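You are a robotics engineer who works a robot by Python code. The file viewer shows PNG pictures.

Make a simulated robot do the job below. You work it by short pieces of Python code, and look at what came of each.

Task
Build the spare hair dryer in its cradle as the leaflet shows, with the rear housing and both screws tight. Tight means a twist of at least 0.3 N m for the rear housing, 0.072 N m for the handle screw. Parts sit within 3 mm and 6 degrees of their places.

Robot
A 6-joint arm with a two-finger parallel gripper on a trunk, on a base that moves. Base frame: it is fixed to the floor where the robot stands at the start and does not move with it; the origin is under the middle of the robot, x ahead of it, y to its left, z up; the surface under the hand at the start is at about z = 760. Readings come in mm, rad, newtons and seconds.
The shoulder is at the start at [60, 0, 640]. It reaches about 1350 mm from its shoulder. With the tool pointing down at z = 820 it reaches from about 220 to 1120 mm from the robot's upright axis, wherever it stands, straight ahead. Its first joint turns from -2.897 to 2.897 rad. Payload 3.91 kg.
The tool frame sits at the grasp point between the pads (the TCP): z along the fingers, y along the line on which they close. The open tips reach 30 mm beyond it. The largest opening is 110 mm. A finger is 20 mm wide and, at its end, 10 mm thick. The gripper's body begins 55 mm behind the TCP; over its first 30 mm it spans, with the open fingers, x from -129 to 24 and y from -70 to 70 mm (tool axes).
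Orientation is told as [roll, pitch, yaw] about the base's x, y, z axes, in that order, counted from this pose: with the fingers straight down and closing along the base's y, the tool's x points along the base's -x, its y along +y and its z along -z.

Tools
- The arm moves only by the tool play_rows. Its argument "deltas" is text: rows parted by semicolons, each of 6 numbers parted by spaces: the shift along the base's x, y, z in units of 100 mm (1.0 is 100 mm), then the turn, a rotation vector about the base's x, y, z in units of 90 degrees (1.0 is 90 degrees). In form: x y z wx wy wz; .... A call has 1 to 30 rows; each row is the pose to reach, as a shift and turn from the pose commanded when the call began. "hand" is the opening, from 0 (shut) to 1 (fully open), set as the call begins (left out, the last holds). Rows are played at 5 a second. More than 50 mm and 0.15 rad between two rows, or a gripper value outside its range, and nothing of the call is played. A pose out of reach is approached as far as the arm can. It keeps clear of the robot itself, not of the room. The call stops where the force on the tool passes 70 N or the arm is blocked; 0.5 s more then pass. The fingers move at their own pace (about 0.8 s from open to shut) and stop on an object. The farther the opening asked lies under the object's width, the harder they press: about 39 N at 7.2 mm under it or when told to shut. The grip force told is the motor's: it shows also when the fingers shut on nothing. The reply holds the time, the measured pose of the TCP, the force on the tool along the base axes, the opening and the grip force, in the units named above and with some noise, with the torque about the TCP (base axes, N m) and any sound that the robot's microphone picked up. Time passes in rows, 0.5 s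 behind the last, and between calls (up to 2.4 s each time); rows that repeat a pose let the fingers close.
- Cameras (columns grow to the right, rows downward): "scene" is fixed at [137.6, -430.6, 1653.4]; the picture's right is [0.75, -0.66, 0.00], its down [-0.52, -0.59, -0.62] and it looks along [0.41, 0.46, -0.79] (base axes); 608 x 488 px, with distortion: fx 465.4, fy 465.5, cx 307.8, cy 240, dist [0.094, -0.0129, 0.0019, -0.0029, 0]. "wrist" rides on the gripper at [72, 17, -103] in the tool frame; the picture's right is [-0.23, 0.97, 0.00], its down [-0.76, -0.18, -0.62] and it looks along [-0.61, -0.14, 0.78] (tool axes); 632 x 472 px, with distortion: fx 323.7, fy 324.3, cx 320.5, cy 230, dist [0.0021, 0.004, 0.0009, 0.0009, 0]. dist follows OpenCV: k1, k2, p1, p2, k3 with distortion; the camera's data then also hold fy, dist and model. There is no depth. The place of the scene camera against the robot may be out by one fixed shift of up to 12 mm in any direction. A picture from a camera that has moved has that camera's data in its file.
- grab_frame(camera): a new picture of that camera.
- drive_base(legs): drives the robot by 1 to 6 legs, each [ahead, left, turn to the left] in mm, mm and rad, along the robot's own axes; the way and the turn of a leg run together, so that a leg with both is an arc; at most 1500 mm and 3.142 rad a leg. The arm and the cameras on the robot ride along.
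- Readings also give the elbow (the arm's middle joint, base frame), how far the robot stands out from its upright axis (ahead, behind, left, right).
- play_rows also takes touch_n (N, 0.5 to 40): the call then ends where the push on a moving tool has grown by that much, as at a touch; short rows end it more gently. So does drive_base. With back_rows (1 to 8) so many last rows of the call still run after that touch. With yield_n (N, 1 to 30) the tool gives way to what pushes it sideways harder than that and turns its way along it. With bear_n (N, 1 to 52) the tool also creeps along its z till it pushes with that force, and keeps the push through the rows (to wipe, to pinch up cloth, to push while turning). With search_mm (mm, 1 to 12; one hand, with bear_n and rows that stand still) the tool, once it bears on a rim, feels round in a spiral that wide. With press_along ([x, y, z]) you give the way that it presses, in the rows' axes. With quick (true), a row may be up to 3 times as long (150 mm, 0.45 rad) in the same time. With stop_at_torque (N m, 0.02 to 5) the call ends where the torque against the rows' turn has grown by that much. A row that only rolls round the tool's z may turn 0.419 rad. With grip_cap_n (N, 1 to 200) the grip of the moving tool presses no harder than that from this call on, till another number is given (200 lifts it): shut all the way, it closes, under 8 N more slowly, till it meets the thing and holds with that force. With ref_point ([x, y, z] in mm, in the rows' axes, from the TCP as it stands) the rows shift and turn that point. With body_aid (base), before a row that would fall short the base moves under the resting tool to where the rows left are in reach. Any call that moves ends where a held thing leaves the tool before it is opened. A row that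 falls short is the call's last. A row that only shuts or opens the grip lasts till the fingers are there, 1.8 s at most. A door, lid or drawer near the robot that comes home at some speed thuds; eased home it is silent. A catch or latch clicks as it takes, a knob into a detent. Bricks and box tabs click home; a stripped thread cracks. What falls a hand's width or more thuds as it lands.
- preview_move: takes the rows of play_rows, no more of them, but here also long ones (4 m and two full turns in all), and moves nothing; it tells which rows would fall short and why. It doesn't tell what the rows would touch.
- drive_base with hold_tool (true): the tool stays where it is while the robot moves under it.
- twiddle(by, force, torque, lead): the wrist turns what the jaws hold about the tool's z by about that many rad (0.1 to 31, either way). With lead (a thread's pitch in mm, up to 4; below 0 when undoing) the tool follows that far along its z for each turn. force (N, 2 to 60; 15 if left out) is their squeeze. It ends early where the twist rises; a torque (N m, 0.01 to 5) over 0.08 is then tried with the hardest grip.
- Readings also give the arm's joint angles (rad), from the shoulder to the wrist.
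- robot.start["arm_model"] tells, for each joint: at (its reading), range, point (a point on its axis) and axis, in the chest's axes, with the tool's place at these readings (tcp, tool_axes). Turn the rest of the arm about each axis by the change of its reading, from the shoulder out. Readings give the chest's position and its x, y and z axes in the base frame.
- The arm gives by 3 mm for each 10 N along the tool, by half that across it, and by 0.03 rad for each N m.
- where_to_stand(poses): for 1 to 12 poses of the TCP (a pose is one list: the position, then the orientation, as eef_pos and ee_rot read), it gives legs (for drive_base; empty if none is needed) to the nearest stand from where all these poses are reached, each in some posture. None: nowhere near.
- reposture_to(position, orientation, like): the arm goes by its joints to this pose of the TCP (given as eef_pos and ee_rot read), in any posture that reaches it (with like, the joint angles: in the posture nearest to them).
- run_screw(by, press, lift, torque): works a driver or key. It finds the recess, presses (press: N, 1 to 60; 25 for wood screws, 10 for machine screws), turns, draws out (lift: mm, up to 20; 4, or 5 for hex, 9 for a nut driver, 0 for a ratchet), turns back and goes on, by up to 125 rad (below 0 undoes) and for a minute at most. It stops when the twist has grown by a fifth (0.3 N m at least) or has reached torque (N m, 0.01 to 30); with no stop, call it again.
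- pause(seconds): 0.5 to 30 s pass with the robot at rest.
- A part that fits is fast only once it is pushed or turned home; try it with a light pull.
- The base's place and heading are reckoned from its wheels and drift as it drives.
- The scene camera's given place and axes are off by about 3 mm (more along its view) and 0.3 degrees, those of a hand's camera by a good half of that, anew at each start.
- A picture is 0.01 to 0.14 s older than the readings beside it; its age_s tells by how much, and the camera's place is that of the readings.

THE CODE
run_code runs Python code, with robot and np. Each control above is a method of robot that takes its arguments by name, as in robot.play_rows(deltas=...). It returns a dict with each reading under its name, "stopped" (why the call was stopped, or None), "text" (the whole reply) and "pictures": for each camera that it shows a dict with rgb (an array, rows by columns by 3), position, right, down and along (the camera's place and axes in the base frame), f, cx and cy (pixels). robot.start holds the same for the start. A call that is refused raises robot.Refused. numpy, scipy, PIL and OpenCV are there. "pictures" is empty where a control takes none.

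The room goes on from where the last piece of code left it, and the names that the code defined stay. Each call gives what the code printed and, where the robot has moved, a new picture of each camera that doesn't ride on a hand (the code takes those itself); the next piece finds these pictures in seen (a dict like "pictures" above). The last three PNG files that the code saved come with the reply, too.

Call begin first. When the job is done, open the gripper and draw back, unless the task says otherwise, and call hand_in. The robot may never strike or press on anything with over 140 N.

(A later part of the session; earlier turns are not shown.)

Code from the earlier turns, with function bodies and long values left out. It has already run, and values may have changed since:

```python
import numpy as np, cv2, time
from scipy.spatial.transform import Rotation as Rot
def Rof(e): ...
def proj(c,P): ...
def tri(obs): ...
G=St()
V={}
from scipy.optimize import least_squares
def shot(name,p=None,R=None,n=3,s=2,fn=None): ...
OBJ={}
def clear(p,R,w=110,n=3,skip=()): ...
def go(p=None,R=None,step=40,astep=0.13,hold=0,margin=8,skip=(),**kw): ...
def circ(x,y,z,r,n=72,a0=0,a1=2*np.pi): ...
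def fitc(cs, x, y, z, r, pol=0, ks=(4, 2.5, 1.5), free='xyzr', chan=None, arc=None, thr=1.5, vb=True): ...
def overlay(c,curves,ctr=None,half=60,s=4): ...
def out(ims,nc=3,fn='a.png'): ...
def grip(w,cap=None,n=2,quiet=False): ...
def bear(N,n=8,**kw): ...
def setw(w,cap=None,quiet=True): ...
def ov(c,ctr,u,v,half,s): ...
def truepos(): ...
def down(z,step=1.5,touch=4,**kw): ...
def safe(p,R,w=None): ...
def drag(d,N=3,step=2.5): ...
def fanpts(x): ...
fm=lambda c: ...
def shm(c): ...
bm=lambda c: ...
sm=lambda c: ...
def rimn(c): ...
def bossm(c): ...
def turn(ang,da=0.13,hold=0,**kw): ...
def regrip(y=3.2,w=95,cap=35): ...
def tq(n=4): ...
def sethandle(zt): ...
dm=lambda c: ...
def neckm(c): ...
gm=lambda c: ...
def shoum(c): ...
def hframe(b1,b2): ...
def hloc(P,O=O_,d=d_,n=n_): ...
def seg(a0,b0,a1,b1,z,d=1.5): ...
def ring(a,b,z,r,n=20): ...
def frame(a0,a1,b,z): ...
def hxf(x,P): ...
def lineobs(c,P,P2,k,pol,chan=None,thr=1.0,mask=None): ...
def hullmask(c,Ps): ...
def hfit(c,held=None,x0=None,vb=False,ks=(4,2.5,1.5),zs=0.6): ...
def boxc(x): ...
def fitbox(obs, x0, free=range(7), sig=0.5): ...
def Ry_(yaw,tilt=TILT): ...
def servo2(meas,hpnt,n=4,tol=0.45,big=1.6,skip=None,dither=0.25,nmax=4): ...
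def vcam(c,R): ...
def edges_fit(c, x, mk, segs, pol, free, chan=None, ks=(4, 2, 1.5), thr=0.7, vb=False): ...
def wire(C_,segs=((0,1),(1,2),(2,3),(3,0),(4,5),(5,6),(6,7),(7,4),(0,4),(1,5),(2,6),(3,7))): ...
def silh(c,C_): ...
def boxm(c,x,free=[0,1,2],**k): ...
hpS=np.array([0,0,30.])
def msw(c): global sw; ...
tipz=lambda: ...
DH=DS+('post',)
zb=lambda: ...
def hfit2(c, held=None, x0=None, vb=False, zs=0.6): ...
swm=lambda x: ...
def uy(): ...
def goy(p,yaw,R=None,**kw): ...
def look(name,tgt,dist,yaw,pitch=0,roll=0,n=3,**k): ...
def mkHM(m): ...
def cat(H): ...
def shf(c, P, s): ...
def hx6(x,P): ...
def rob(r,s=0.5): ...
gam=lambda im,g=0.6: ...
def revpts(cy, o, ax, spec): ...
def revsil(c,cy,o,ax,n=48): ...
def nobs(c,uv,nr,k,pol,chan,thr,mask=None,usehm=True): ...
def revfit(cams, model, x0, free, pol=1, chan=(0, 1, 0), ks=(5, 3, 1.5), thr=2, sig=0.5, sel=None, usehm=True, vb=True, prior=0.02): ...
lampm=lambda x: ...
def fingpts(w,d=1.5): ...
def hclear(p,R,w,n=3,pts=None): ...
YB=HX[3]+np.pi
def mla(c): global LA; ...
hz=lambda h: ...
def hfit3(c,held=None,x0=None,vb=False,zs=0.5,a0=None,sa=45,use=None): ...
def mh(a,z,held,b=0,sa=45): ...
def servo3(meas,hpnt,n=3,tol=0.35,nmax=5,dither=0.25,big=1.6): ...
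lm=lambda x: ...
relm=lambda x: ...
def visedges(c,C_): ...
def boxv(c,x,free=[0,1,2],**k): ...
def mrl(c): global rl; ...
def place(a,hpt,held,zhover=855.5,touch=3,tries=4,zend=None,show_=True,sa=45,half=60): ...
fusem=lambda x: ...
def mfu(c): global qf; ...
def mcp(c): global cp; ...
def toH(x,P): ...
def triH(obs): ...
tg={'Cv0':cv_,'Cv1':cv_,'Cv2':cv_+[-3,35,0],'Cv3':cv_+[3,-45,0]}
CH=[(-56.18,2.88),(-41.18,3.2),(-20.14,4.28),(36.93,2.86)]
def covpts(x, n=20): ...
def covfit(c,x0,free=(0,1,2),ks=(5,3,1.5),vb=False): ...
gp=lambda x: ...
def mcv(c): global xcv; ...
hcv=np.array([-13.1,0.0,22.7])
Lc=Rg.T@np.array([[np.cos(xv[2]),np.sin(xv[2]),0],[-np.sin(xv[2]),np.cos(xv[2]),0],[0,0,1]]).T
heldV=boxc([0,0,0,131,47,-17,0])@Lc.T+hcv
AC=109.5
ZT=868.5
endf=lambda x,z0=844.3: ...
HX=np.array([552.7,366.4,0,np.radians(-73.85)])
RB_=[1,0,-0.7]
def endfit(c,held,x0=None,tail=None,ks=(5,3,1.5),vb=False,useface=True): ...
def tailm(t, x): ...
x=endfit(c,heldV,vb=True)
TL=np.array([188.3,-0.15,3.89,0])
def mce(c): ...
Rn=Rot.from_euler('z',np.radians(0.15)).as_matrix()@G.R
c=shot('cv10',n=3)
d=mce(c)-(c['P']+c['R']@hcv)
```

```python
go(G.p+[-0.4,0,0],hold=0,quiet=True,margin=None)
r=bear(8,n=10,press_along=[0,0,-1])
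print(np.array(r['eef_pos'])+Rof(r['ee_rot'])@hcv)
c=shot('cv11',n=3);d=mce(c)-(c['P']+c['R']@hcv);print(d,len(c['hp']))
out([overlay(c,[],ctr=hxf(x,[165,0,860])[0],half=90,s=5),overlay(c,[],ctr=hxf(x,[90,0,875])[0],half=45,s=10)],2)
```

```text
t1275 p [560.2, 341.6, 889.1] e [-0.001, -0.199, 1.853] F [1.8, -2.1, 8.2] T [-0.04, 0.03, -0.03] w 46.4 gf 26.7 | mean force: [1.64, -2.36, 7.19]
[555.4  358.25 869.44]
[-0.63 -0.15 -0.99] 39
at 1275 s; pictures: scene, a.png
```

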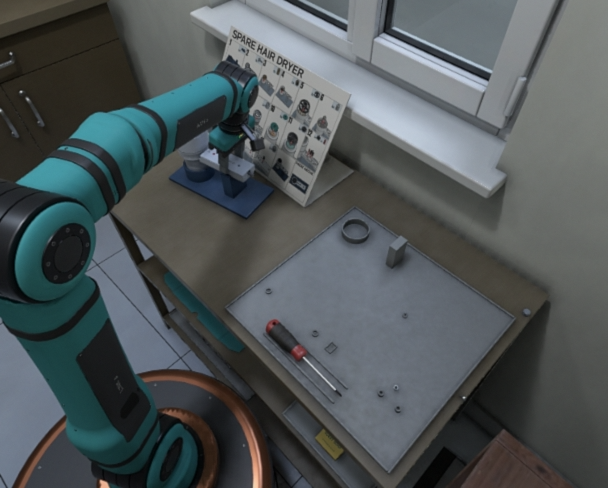

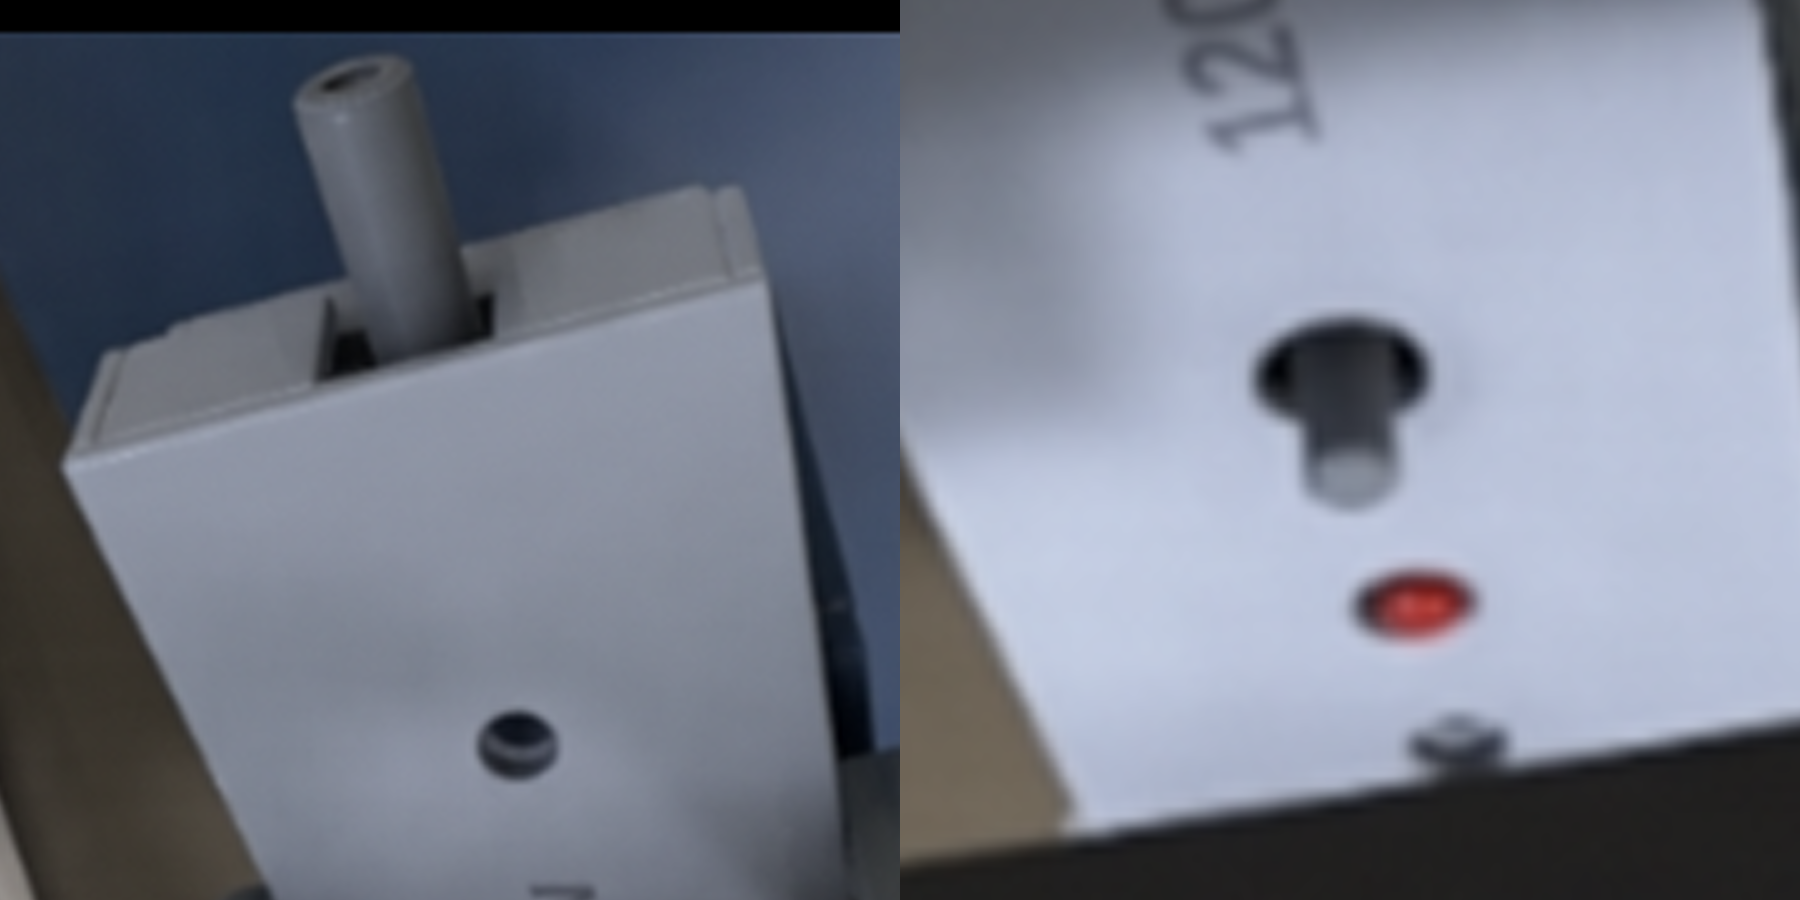

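```python
r=bear(16,n=10,press_along=[0,0,-1])
print(np.array(r['eef_pos'])+Rof(r['ee_rot'])@hcv)
r=bear(2,n=8,press_along=[0,0,-1])
setw(60,cap=200,quiet=False)
go(G.p+[0,0,45],step=6,hold=1,margin=None,quiet=True)
sethandle(878)
ims=[];xc0=np.r_[hxf(HX,[AC,0,0])[0,:2],HX[3],869.5,0];fits=[]
setw(80)
for nm,a,yaw,pit,dist in (('s14',115,YB-1.55,-0.1,205),('s15',115,YB-1.6,-0.75,200),('s16',125,YB+1.3,-0.0,205)):
    ctr=hxf(HX,[a,0,862])[0]
    try: c=look(nm,ctr,dist,yaw,pit)
    except RuntimeError as e: print(nm,e);continue
    xx=covfit(c,xc0,free=(0,1,2,3,4),vb=True);c['cx_']=xx
    ims.append(gam(overlay(c,[c['cp_']],ctr=ctr,half=120,s=3.6),0.8))
out(ims,2)
```

```text
t1278 p [560.1, 341.5, 889.1] e [-0.001, -0.201, 1.853] F [1.2, -0.5, 15.3] T [-0.07, -0.05, -0.02] w 46.4 gf 26.7 | mean force: [1.41, -1.1, 14.46]
[555.29 358.19 869.47]
 t1279 p [560.1, 341.6, 889.2] e [0.0, -0.2, 1.854] F [0.7, -3.4, 1.0] T [0.0, -0.03, -0.04] w 46.4 gf 26.8 | mean force: [0.72, -2.45, 4.29]
 t1280 p [560.9, 341.9, 889.2] e [0.002, -0.199, 1.854] F [-0.1, 0.3, 0.3] T [0.0, -0.01, 0.03] w 60.1 gf 0.1 | mean force: [0.7, -1.12, 0.55]
cover [556.03 358.31  -1.28 869.74  -0.02] yaw -73.44 n 179 mad 0.22
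cover [555.02 357.39  -1.28 870.06  -0.  ] yaw -73.51 n 173 mad 0.23
cover [555.59 358.05  -1.29 870.06   0.  ] yaw -73.81 n 153 mad 0.03
at 1294 s; pictures: scene, a.png
```

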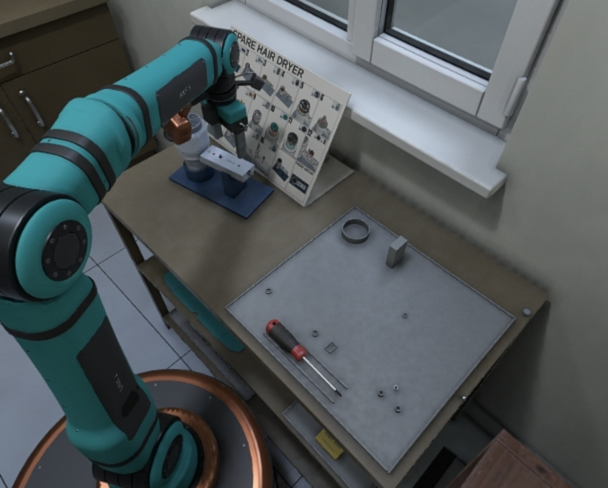

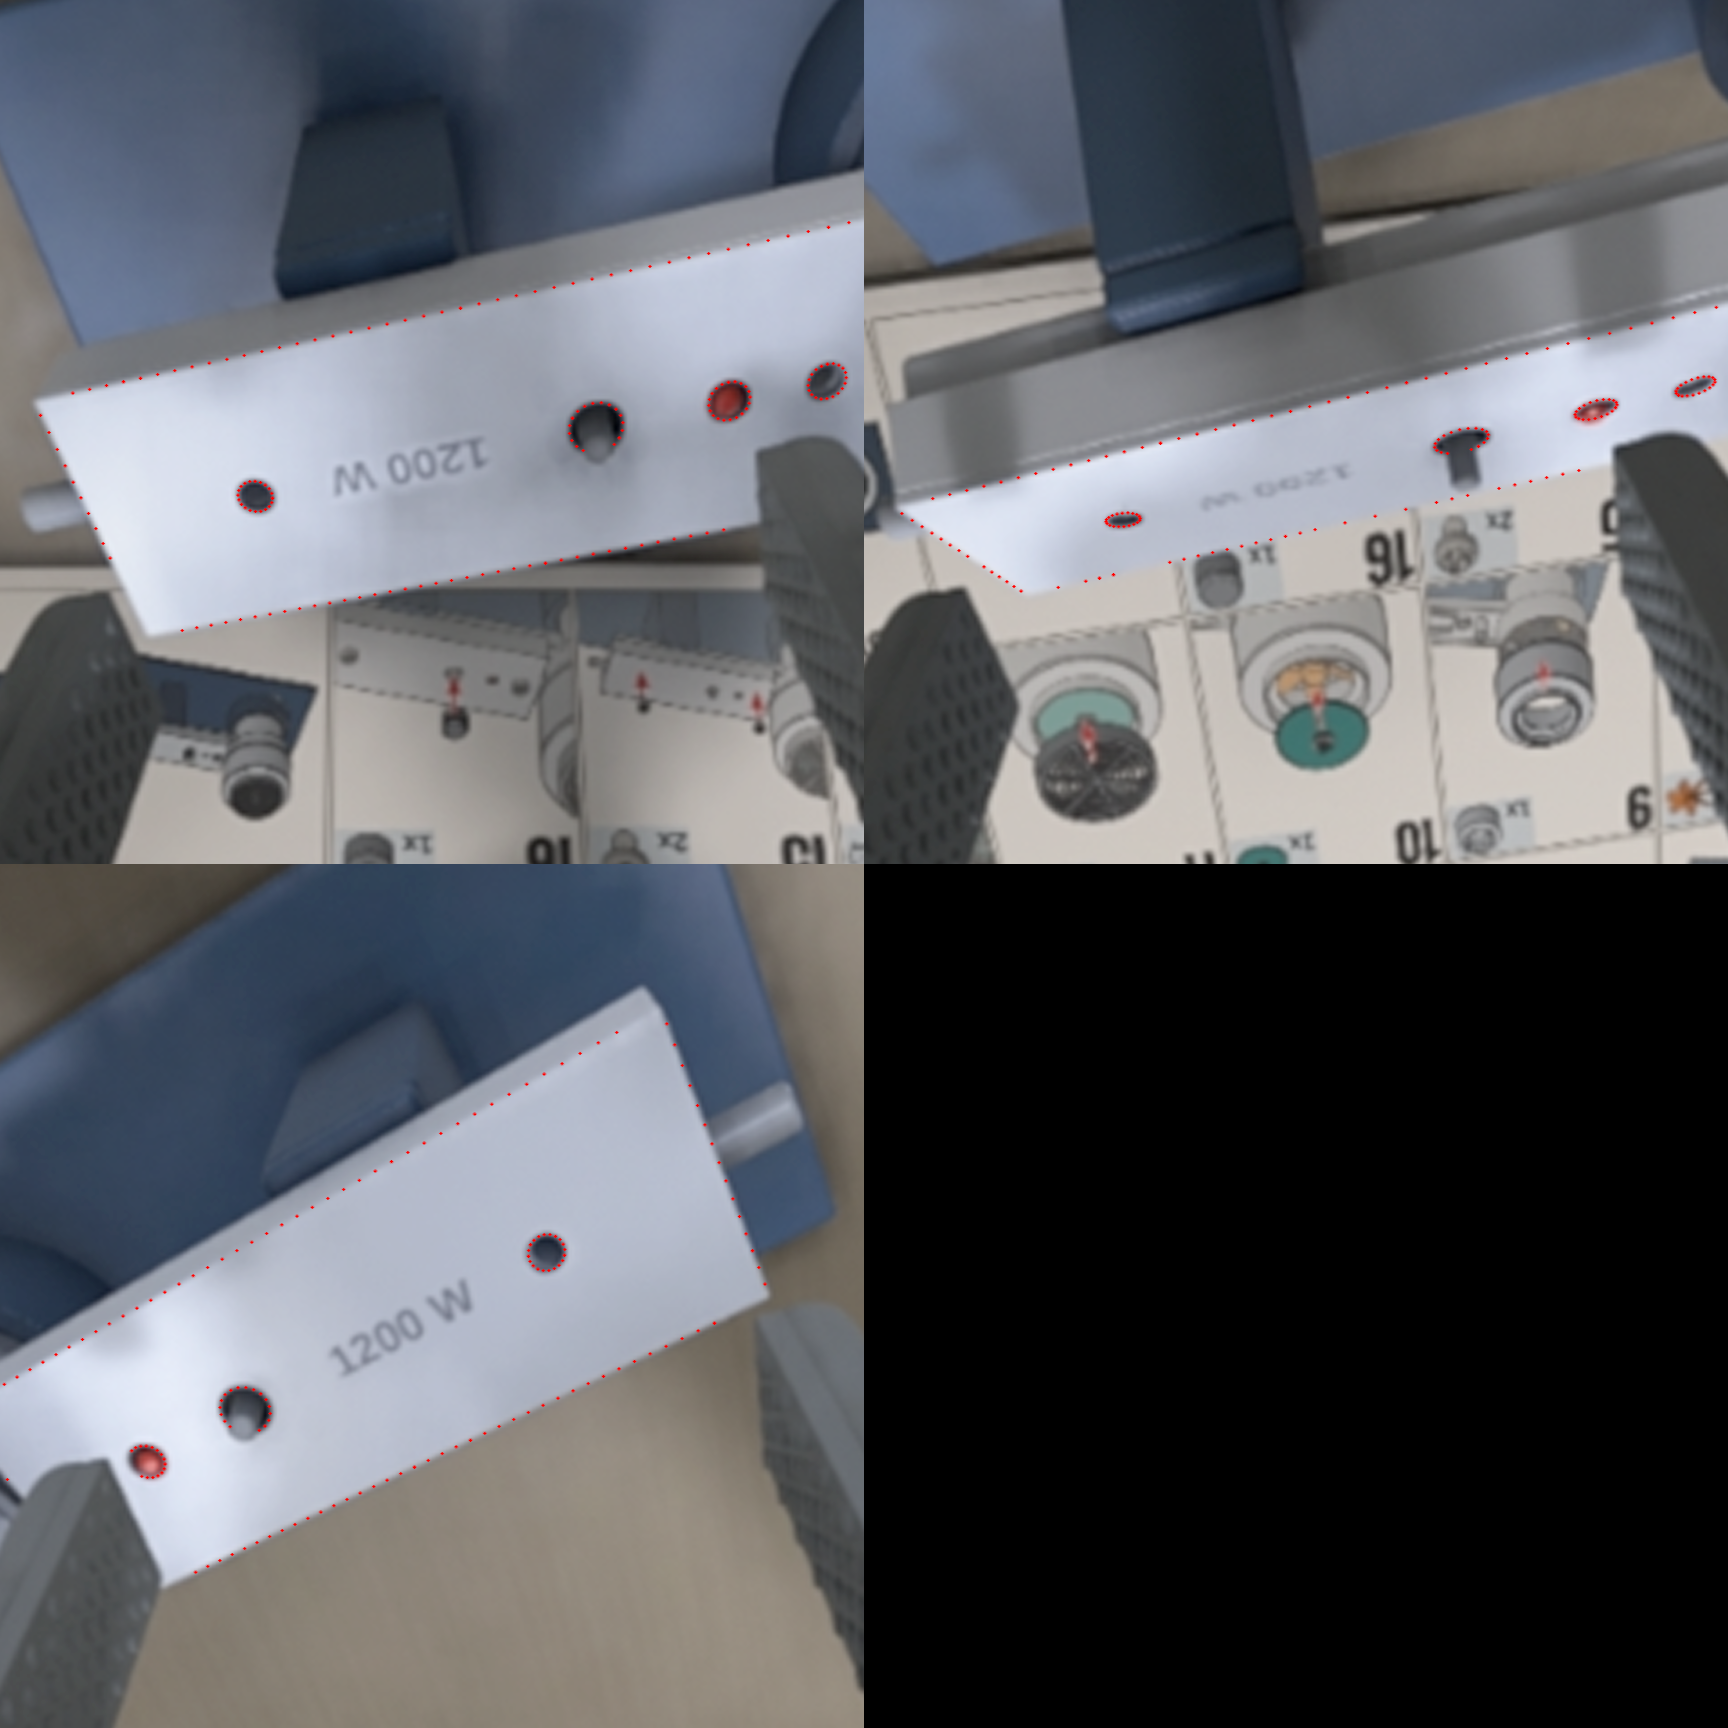

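```python
XCV=np.array([555.55,357.9,np.radians(-73.6),869.9,0])
go(G.p+[0,0,70],quiet=True)
goy([520,100,1000],1.6,quiet=True,hand=50/110)
ims=[];s1=np.array([484,-280,774.])
for nm,yaw,pit,dist in (('Sa0',2.6,-0.5,170),('Sa1',1.3,-0.1,175),('Sa2',-1.3,-0.55,170)):
    try: c=look(nm,s1,dist,yaw,pit,n=5)
    except RuntimeError as e: print(nm,e);continue
    ims.append(gam(overlay(c,[],ctr=s1,half=30,s=10),0.8))
out(ims,3)
```

```text
!! off by [ 2.04 41.57 17.01] 0.12888917387844417
 t1301 p [501.3, -245.6, 844.4] e [0.034, -0.449, 2.47] F [0.8, 0.3, 0.0] T [-0.03, 0.03, 0.01] w 50.1 gf 0.0 | out of reach, approached as far as the arm can: row 10 (row 10: joint 6 at its end (1 is at the shoulder); short by 7.0 mm and 0.017 rad)
at 1309 s; pictures: scene, a.png
```

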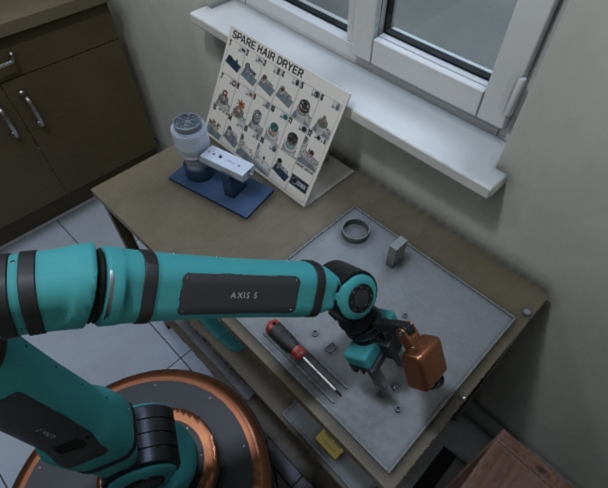

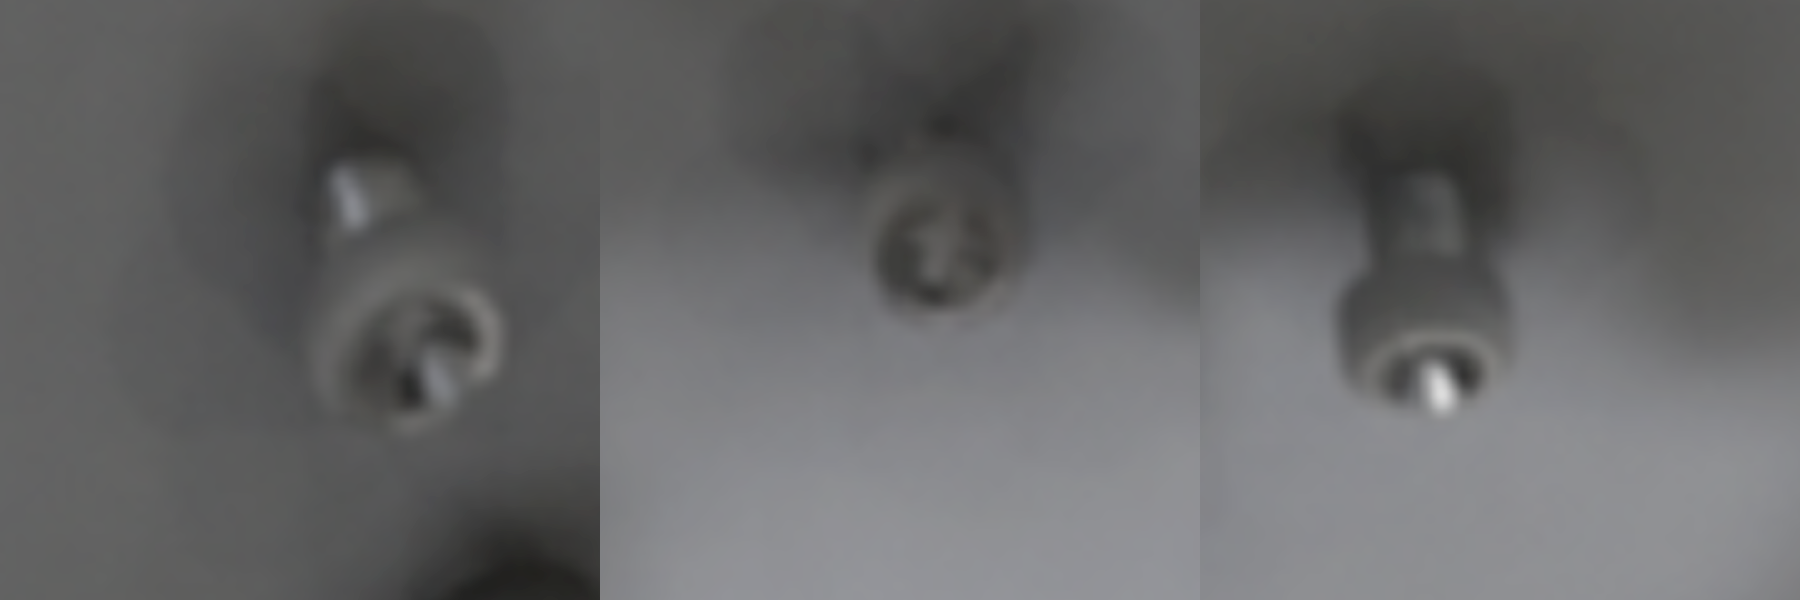

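```python
Pt,res=tri([ov(V['Sa0'],s1,422,357,30,10),ov(V['Sa1'],s1,338,255,30,10),ov(V['Sa2'],s1,232,375,30,10),ov(V['Cv3'],tg['Cv3'],700,235,125,3.5)]);print(Pt,res)
def scw(q,zb,rh=4.3,hh=4.5,rs=2.5): return [circ(*q,3.7,20),circ(*q[:2],q[2]-hh,rh,20),circ(*q[:2],zb,rs,16)]
ims=[]
for n in ('Sa0','Sa1','Sa2','Cv3'):
    im=overlay(V[n],[],ctr=s1,half=24,s=10).astype(float);lo,hi=np.percentile(im,[0.5,99.5]);c=dict(V[n]);c['rgb']=np.clip((V[n]['rgb']-lo)/(hi-lo)*255,0,255).astype(np.uint8)
    ims.append(overlay(c,scw(Pt,766),ctr=s1,half=24,s=10))
out(ims,4)
```

```text
[ 480.03 -282.31  777.27] [array([-1. , -0.1]), array([1. , 0.3]), array([-0.5,  1.1]), array([-0.9, -0.8])]
at 1309 s; pictures: a.png
```

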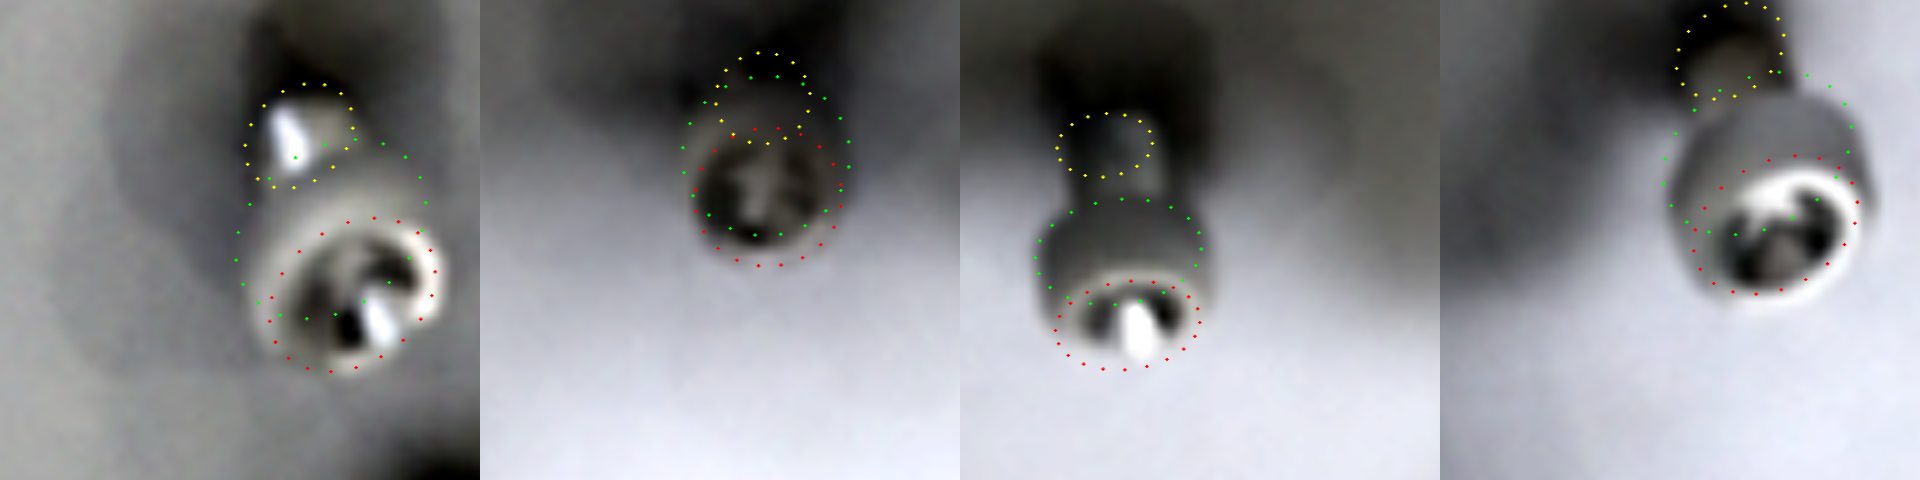

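```python
OBJ.pop('scr1',None)
RSc=Ry_(0.35,0);qs=np.r_[Pt[:2],777.3,3.0]
go(G.p+[0,0,40],quiet=True)
goy(np.r_[Pt[:2],840],0.35,RSc,quiet=True)
setw(20)
go(np.r_[Pt[:2],816],hold=1,quiet=True)
def stretch(c,ctr,half=24):
    im=overlay(c,[],ctr=ctr,half=half,s=2).astype(float);lo,hi=np.percentile(im,[0.5,99.5]);d=dict(c);d['rgb']=np.clip((c['rgb']-lo)/(hi-lo)*255,0,255).astype(np.uint8);return d
c=shot('sa3',n=5);q=fitc([c],*qs,pol=1,free='xyr',ks=(4,2.5,1.5),thr=1.0)
out([overlay(stretch(c,q[:3]),[circ(*q,20)],half=30,s=10),gam(overlay(c,[],ctr=q[:3],half=100,s=3))],2)
```

```text
circle [ 481.09 -282.22  777.3     2.83] n 69 mad 0.25
at 1315 s; pictures: scene, a.png
```

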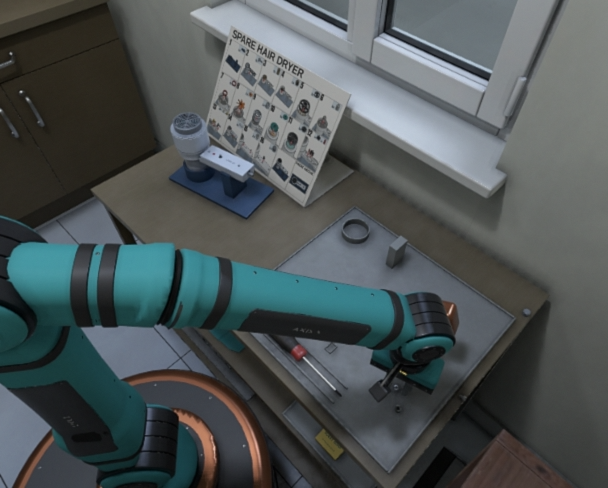

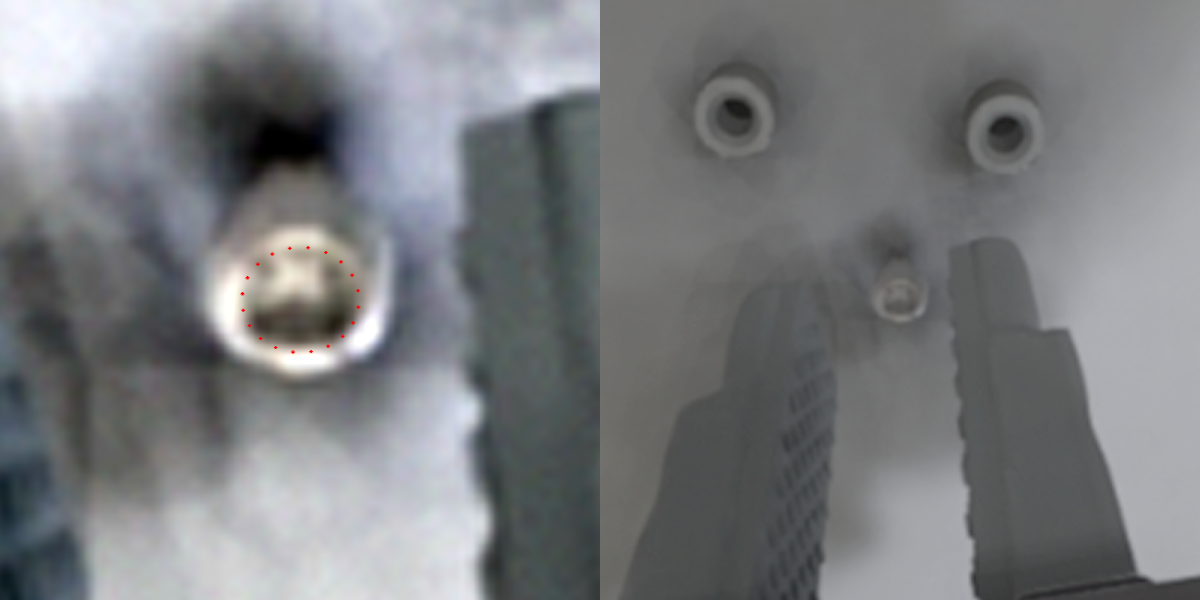

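```python
qs=q.copy()
def msc(c):
    global qs
    qs=fitc([c],*qs,pol=1,free='xy',ks=(3.5,2,1.5),thr=0.8,vb=False);return np.r_[qs[:2],qs[2]-4.5]
c,d=servo3(msc,hpS,n=3)
r=down(G.p[2]-(hz(hpS)-762),step=2,touch=2)
zs_=[robot.pause(seconds=0.5)['eef_pos'][2] for i in range(2)]+[r['eef_pos'][2]];ztray=np.mean(zs_)-30;print('tray z',ztray,zs_)
G.p[2]=ztray+30
go(G.p+[0,0,7.0],step=3,hold=2)
qs[2]=ztray+11.8
for i in range(4):
    c=shot('sa4',n=4);msc(c);b0=c['R'].T@(np.r_[qs[:2],ztray]-c['P']);zr=c['tp'][2]-30-ztray;print('foot in tool',b0,'read height',zr)
    if abs(b0[1])<0.45 and abs(b0[0])<1.0 and abs(zr-7)<0.7: break
    go(G.p+G.R@[b0[0]*0.7,b0[1]*0.7,0]+[0,0,(7-zr)*0.7],hold=1,quiet=True)
out([overlay(stretch(c,qs[:3]),[circ(*qs,20),circ(*qs[:2],ztray,2.4,16)],half=30,s=10)],1)
```

```text
servo [  1.08   1.81 -12.77] [ -0.55   0.09 -12.44] [ -0.57   0.09 -12.39]
 t1319 p [480.9, -280.1, 795.7] e [0.0, 0.002, 0.356] F [0.3, 0.4, 1.6] T [-0.03, 0.01, 0.01] w 20.0 gf 0.0 | stopped in row 12: TOUCH
tray z 765.7000000000002 [795.7, 795.7, 795.7]
 t1321 p [480.8, -280.6, 803.3] e [0.0, 0.002, 0.356] F [-0.1, -0.8, 0.3] T [0.0, -0.01, 0.0] w 20.0 gf 0.1 | mean force: [0.0, 0.14, -0.01]
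foot in tool [ 0.62 -1.03 37.34] read height 7.599999999999795
foot in tool [ 0.35 -0.33 34.87] read height 4.699999999999818
foot in tool [ 0.15 -0.29 37.14] read height 8.199999999999818
foot in tool [ 0.26 -0.1  36.07] read height 7.099999999999795
at 1323 s; pictures: scene, a.png
```

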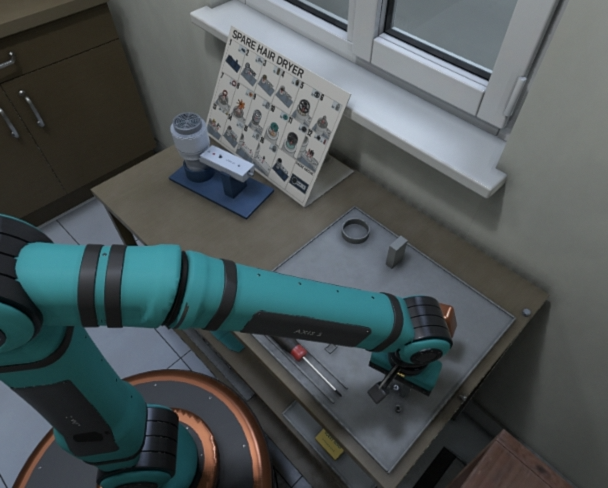

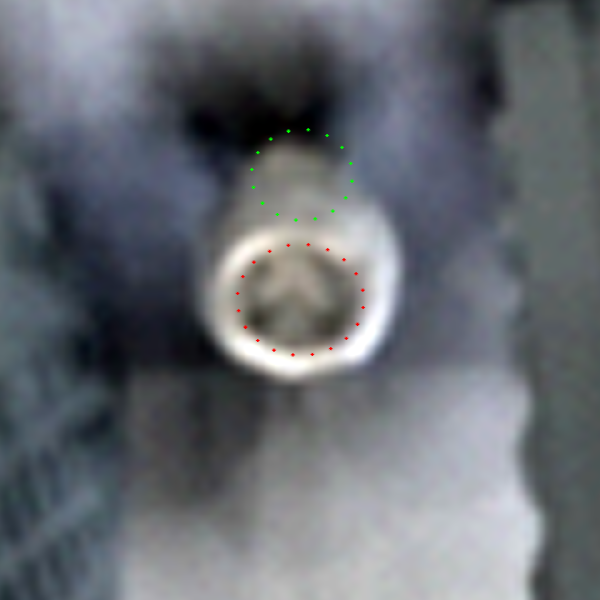

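```python
c0=c
r=setw(0,cap=30,quiet=False); r=grip(0,n=3)
go(G.p+[0,0,40],step=6,hold=1)
c=shot('sa5',n=5);v=vcam(c,G.R);hsb=np.array([0.5,0,36.6]);b=G.R@hsb
out([overlay(stretch(v,b),[circ(*b[:2],b[2]+11.8,2.83,20),circ(*b,2.4,16)],half=30,s=10),overlay(stretch(v,b),[],ctr=b+[0,0,11.8],half=30,s=10)],2)
```

```text
t1324 p [481.6, -282.6, 803.3] e [0.004, 0.003, 0.356] F [-0.7, -0.9, 1.0] T [0.0, 0.03, -0.01] w 7.9 gf 30.2 | mean force: [-0.33, 0.05, 0.24]
 t1324 p [481.6, -282.6, 803.3] e [0.004, 0.003, 0.356] F [-0.5, 0.3, 1.0] T [0.0, 0.02, -0.03] w 7.9 gf 30.3 | mean force: [-0.24, -0.05, 0.83]
 t1326 p [482.1, -281.5, 842.2] e [0.004, 0.003, 0.356] F [-0.2, 0.5, 0.1] T [0.02, 0.0, -0.01] w 7.9 gf 30.4 |
at 1326 s; pictures: scene, a.png
```

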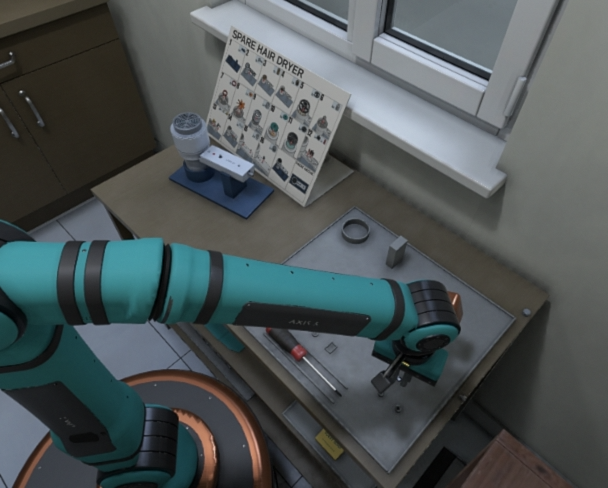

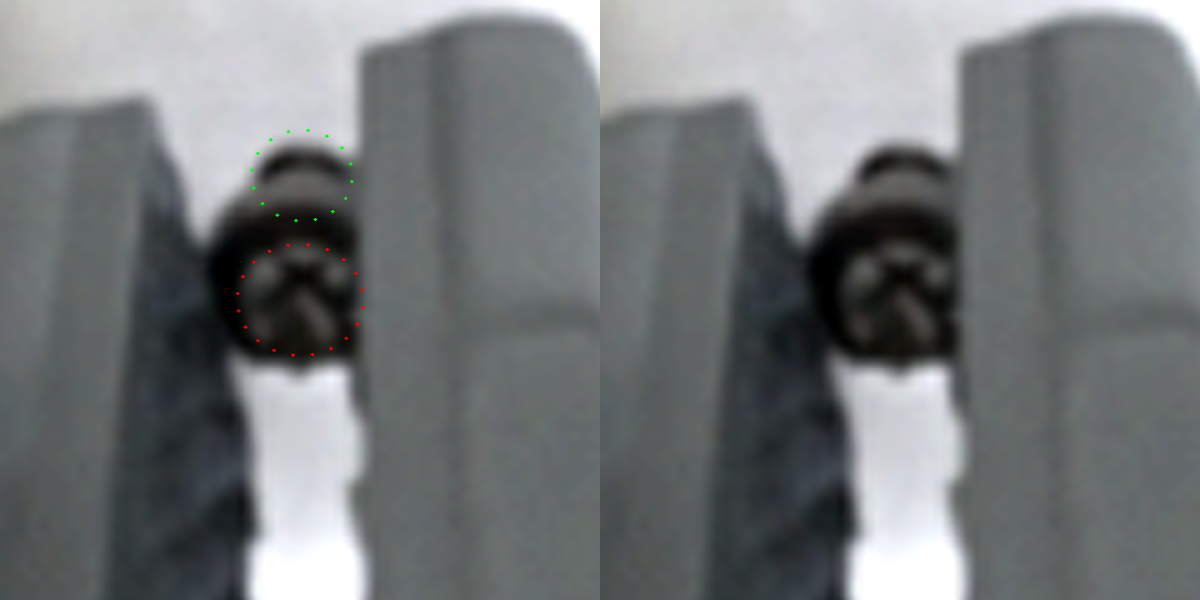

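```python
def holept(x,i,z=None): return np.r_[x[:2]+CH[i][0]*np.array([np.cos(x[2]),np.sin(x[2])]),x[3] if z is None else z]
def mho(i):
    def f(c):
        x=covfit(c,XCV,free=(0,1,2),ks=(5,3,1.5));c['cx_']=x;return holept(x,i)
    return f
R2=Ry_(2.6,0);tgt=holept(XCV,3)
print([clear(tgt-Ry_(y,0)@hsb+[0,0,-4],Ry_(y,0),16,1,skip=('fing',))[0] for y in np.arange(-2,3.6,0.7)])
go([500,-200,980],quiet=True)
go([560,150,1000],Ry_(1.5,0),quiet=True)
goy(tgt-R2@hsb+[0,0,80],2.6,R2,quiet=True)
go(tgt-R2@hsb+[0,0,22],R2,step=15,hold=2,quiet=True,skip=DH+('tail',))
c=shot('sb0',n=3);m=mho(3)(c);qh=fitc([c],*m,2.86,pol=1,free='xy');print(m,m-(c['P']+c['R']@hsb))
im0=overlay(c,[c['cp_']],ctr=tgt,half=110,s=3)
go(G.p+(m-(c['P']+c['R']@hsb))+[0,0,4],step=4,hold=1,quiet=True,margin=None,touch_n=3)
c,d=servo3(mho(3),hsb,n=3,tol=0.25)
out([im0,overlay(stretch(c,tgt),[c['cp_']],ctr=tgt,half=30,s=11)],2)
```

```text
[(57.5, 'body', 'dryer'), (61.7, 'cam', 'grille'), (57.5, 'body', 'dryer'), (51.0, 'orange', 'leaf'), (48.9, 'body', 'dryer'), (16.1, 'orange', 'grille'), (11.6, 'orange', 'grille'), (48.8, 'body', 'dryer')]
circle [565.69 323.01 869.9    2.86] n 61 mad 0.24
[565.66 322.86 869.9 ] [  0.99   0.48 -22.53]
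  servo [ 0.72 -0.58 -3.48] [ 0.4   0.66 -3.69] [ 0.42  0.6  -3.64] [ 0.82 -0.03 -3.95] [-0.02  0.38 -2.76]
at 1338 s; pictures: scene, a.png
```

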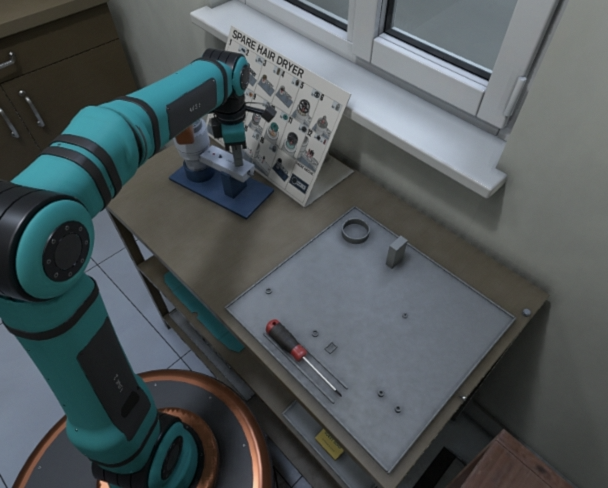

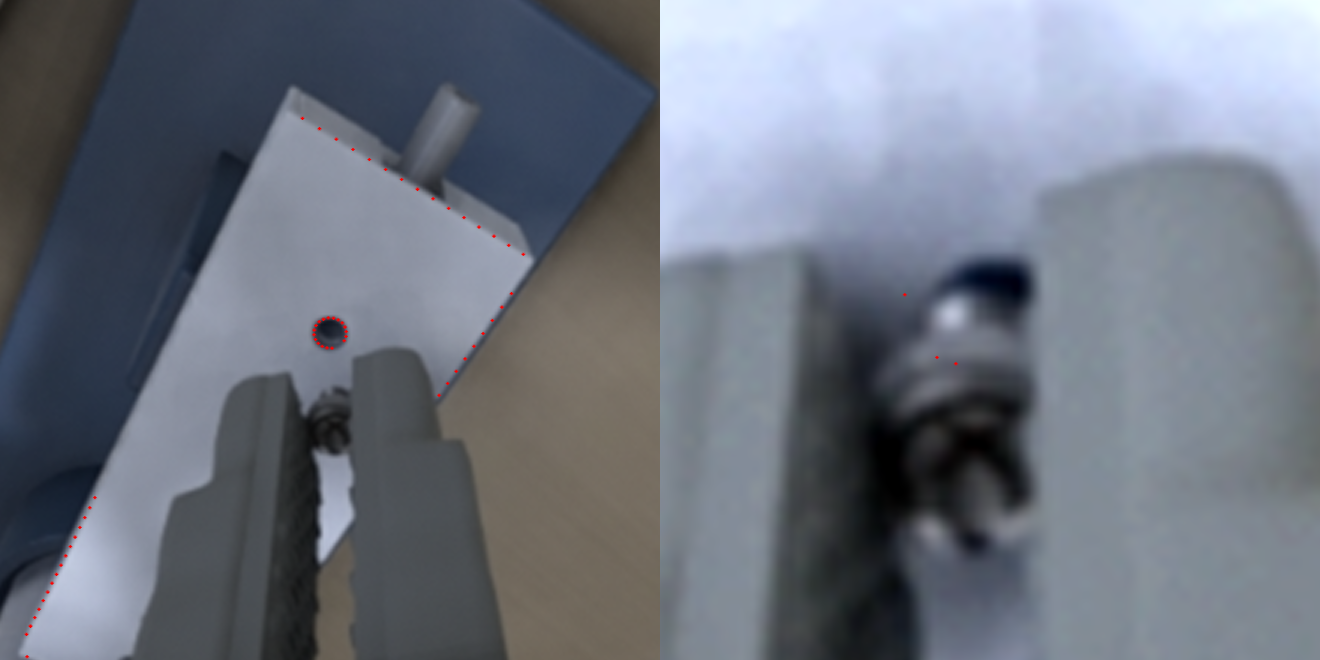

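```python
def holearc(c,p0,r=2.86,a0=-150,a1=-60,ks=(4,2.5,1.5)):
    q=np.array(p0,float)
    for k in ks:
        P=circ(*q,r,90);uv=proj(c,P);u0=proj(c,q)[0];nr=proj(c,circ(*q,r+.3,90))-uv;nr/=np.linalg.norm(nr,axis=1)[:,None]
        an=np.degrees(np.arctan2(*(uv-u0)[:,::-1].T));sel=(an>a0)&(an<a1)
        ok,e_=nobs(c,uv,nr,k,1,(.4,.4,.2),3,usehm=False);ok&=sel
        f=lambda v:np.r_[rob(((proj(c,circ(*v,q[2],r,90))-e_)*nr).sum(1)[ok]),(v-np.array(p0[:2]))*0.05]
        q[:2]=least_squares(f,q[:2]).x
    c['ha']=circ(*q,r,90)[ok];return q
m=holept(c['cx_'],3);q=holearc(c,m);print(q-m,q-(c['P']+c['R']@hsb),len(c['ha']))
ft=c['P']+c['R']@hsb
out([overlay(stretch(c,tgt),[circ(*q,2.86,30),circ(*ft,1.8,20)],ctr=tgt,half=20,s=16),overlay(c,[c['cp_']],ctr=tgt,half=107,s=3)[:640,:640]],2)
```

```text
[-1.11 -0.25  0.  ] [-1.13  0.13 -2.76] 21
at 1338 s; pictures: a.png
```

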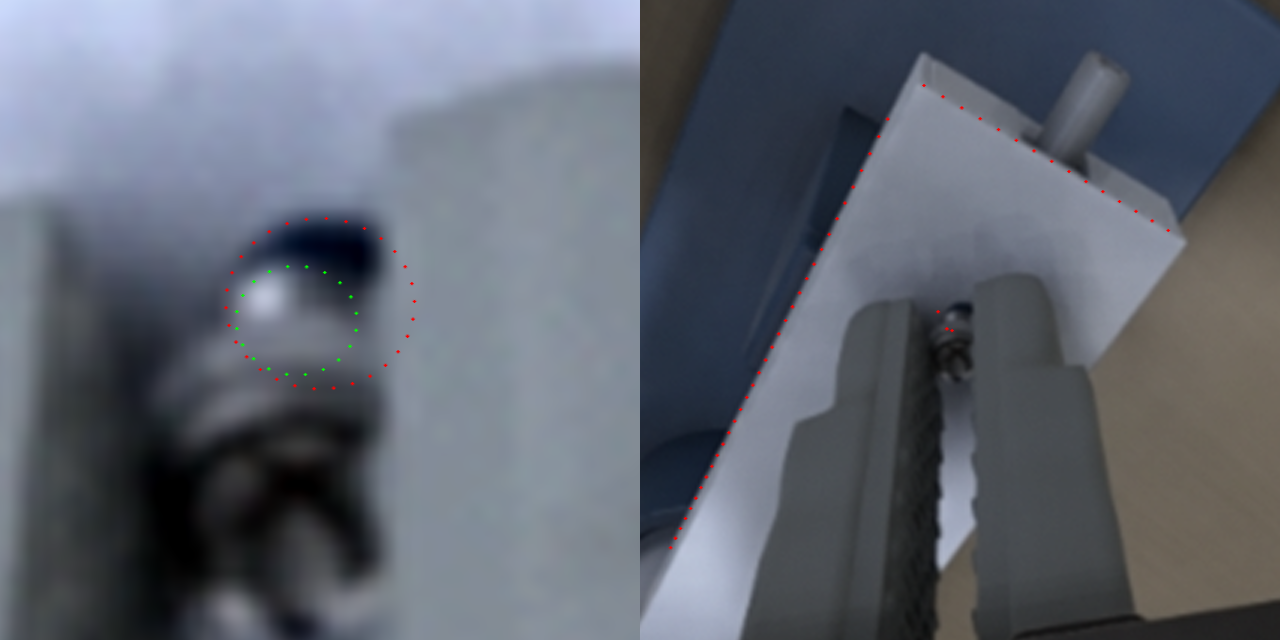

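```python
QH=q.copy()
def mha(c):
    global QH
    QH=holearc(c,QH);return QH
G.pend=0
go(G.p+[-1.0,0.1,0.6],hold=1,quiet=True,margin=None)
c,d=servo3(mha,hsb,n=2,tol=0.2,nmax=4)
im0=overlay(stretch(c,tgt),[circ(*QH,2.86,30),circ(*(c['P']+c['R']@hsb),1.8,20)],ctr=tgt,half=20,s=14)
r=down(G.p[2]-(hz(hsb)-863.5),step=1.0,touch=3,margin=None)
c=shot('sb1',n=4);print('foot z',(c['P']+c['R']@hsb)[2],r['eef_pos'][2]-36.6)
out([im0,overlay(stretch(c,tgt),[],ctr=tgt,half=20,s=14)],2)
```

```text
servo [-0.92 -0.6  -2.73] [ 0.37 -0.59 -3.69] [-0.05  0.74 -3.13] [-0.15  0.57 -3.48] [-0.18  0.58 -3.48] [ 0.45 -0.35 -2.77]
 t1344 p [566.6, 323.5, 901.2] e [-0.001, -0.002, 2.6] F [-2.3, -0.9, -0.2] T [-0.02, -0.02, 0.01] w 7.9 gf 30.3 | stopped in row 11: TOUCH
foot z 864.4524364461 864.6
at 1344 s; pictures: scene, a.png
```

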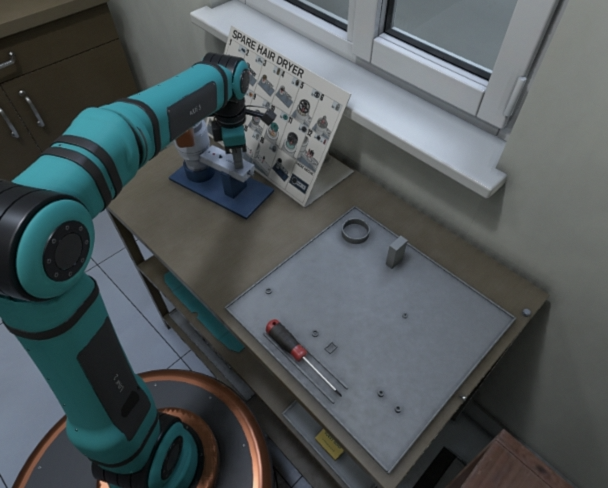

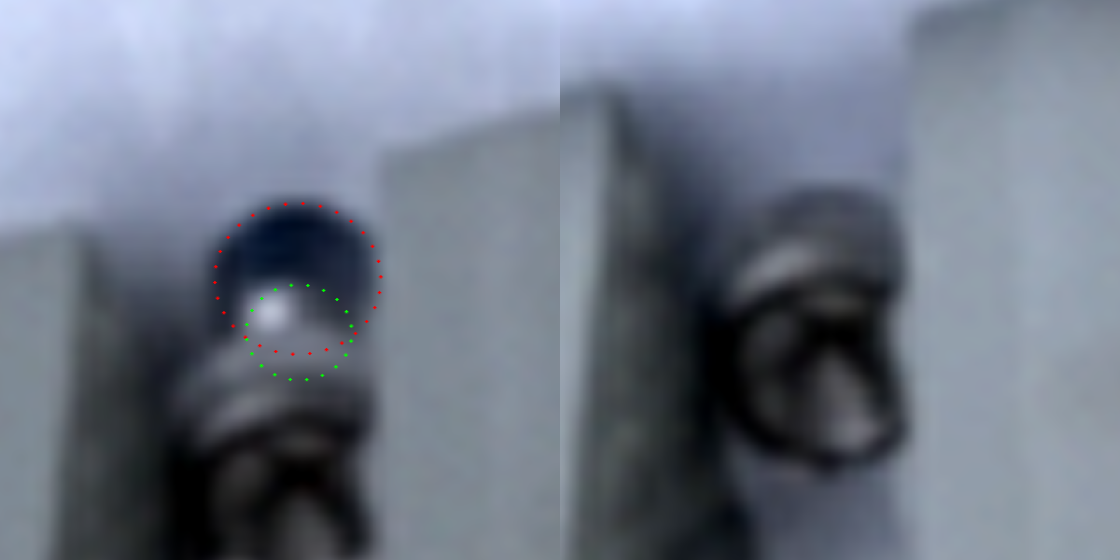

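```python
go(G.p+[-0.35,-0.15,0],hold=1,margin=None)
r=bear(3,n=10);print('foot z',r['eef_pos'][2]-36.6,'tips z',r['eef_pos'][2]-30)
print(r['text'][-900:])
```

```text
t1345 p [566.5, 323.5, 901.2] e [-0.001, 0.0, 2.6] F [1.2, -2.8, 1.5] T [-0.01, -0.05, 0.01] w 7.9 gf 29.8 | 
 t1347 p [566.4, 323.5, 901.2] e [-0.001, 0.0, 2.598] F [1.7, -4.2, 2.8] T [-0.07, -0.06, -0.02] w 7.9 gf 30.3 | mean force: [1.45, -3.31, 2.59]
foot z 864.6 tips z 871.2
time_s: 1347.0
eef_pos: [566.4, 323.5, 901.2]
ee_rot: [-0.001, 0.0, 2.598]
wrist_force: [1.7, -4.2, 2.8]
mean force: [1.45, -3.31, 2.59]
torque: [-0.07, -0.06, -0.02]
grip_width: 7.9
gripper_force: 30.3
joint angles: [-0.569, 0.024, 0.0, 1.854, -0.002, 1.258, -2.028]
elbow: [112.3, 32.7, 1228.9]
joints allow a turn about the tool's z of: [4.887, -0.873]
robot x, y, heading: [0.5, -1.8, -0.001]
stands out: [644.0, 305.0, 442.0, 305.0]
chest position: [61.6, 1.0, 639.1]
chest axes: [[1.0, 0.0, -0.0027], [0.0, 1.0, -0.0008], [0.0027, 0.0008, 1.0]]
at 1347 s; pictures: scene
```

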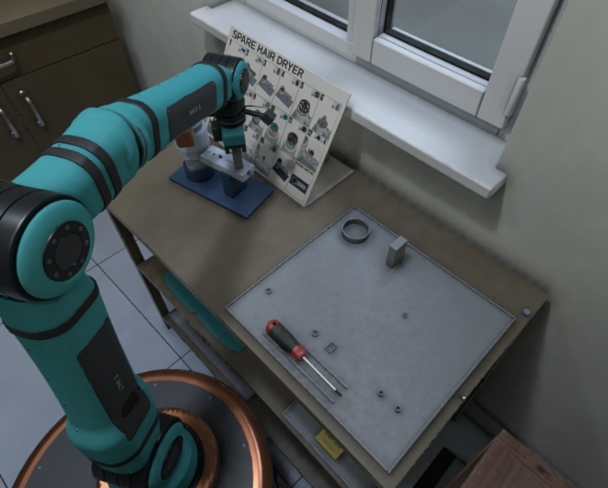

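```python
go(G.p+[0.2,-0.5,0],hold=2,margin=None)
for i in range(3):
    r=turn(1.3,da=0.2,hold=1,bear_n=3,stop_at_torque=0.15,ref_point=list(map(float,G.R@[0.5,0,0])))
    print('foot z',r['eef_pos'][2]-36.6)
    if r['stopped']: break
    G.p[:2]=np.array(r['eef_pos'][:2])
```

```text
t1348 p [566.5, 323.5, 901.2] e [-0.001, -0.002, 2.598] F [-0.8, -1.3, 4.6] T [-0.04, -0.02, 0.01] w 7.9 gf 30.4 | mean force: [-0.52, -2.07, 3.59]
 t1350 p [567.1, 323.7, 901.0] e [0.003, 0.0, 1.292] F [-0.7, -1.4, 0.8] T [-0.01, 0.02, -0.01] w 7.9 gf 30.4 | 
foot z 864.4
 t1352 p [566.7, 321.7, 901.0] e [-0.001, 0.005, -0.005] F [-1.1, -1.4, 1.8] T [-0.01, -0.02, 0.02] w 7.9 gf 30.6 | 
foot z 864.4
 t1354 p [566.4, 321.3, 900.8] e [-0.003, 0.002, -1.305] F [-1.5, -0.2, 4.2] T [0.0, 0.05, 0.02] w 7.9 gf 30.6 | 
foot z 864.1999999999999
at 1354 s; pictures: scene
```

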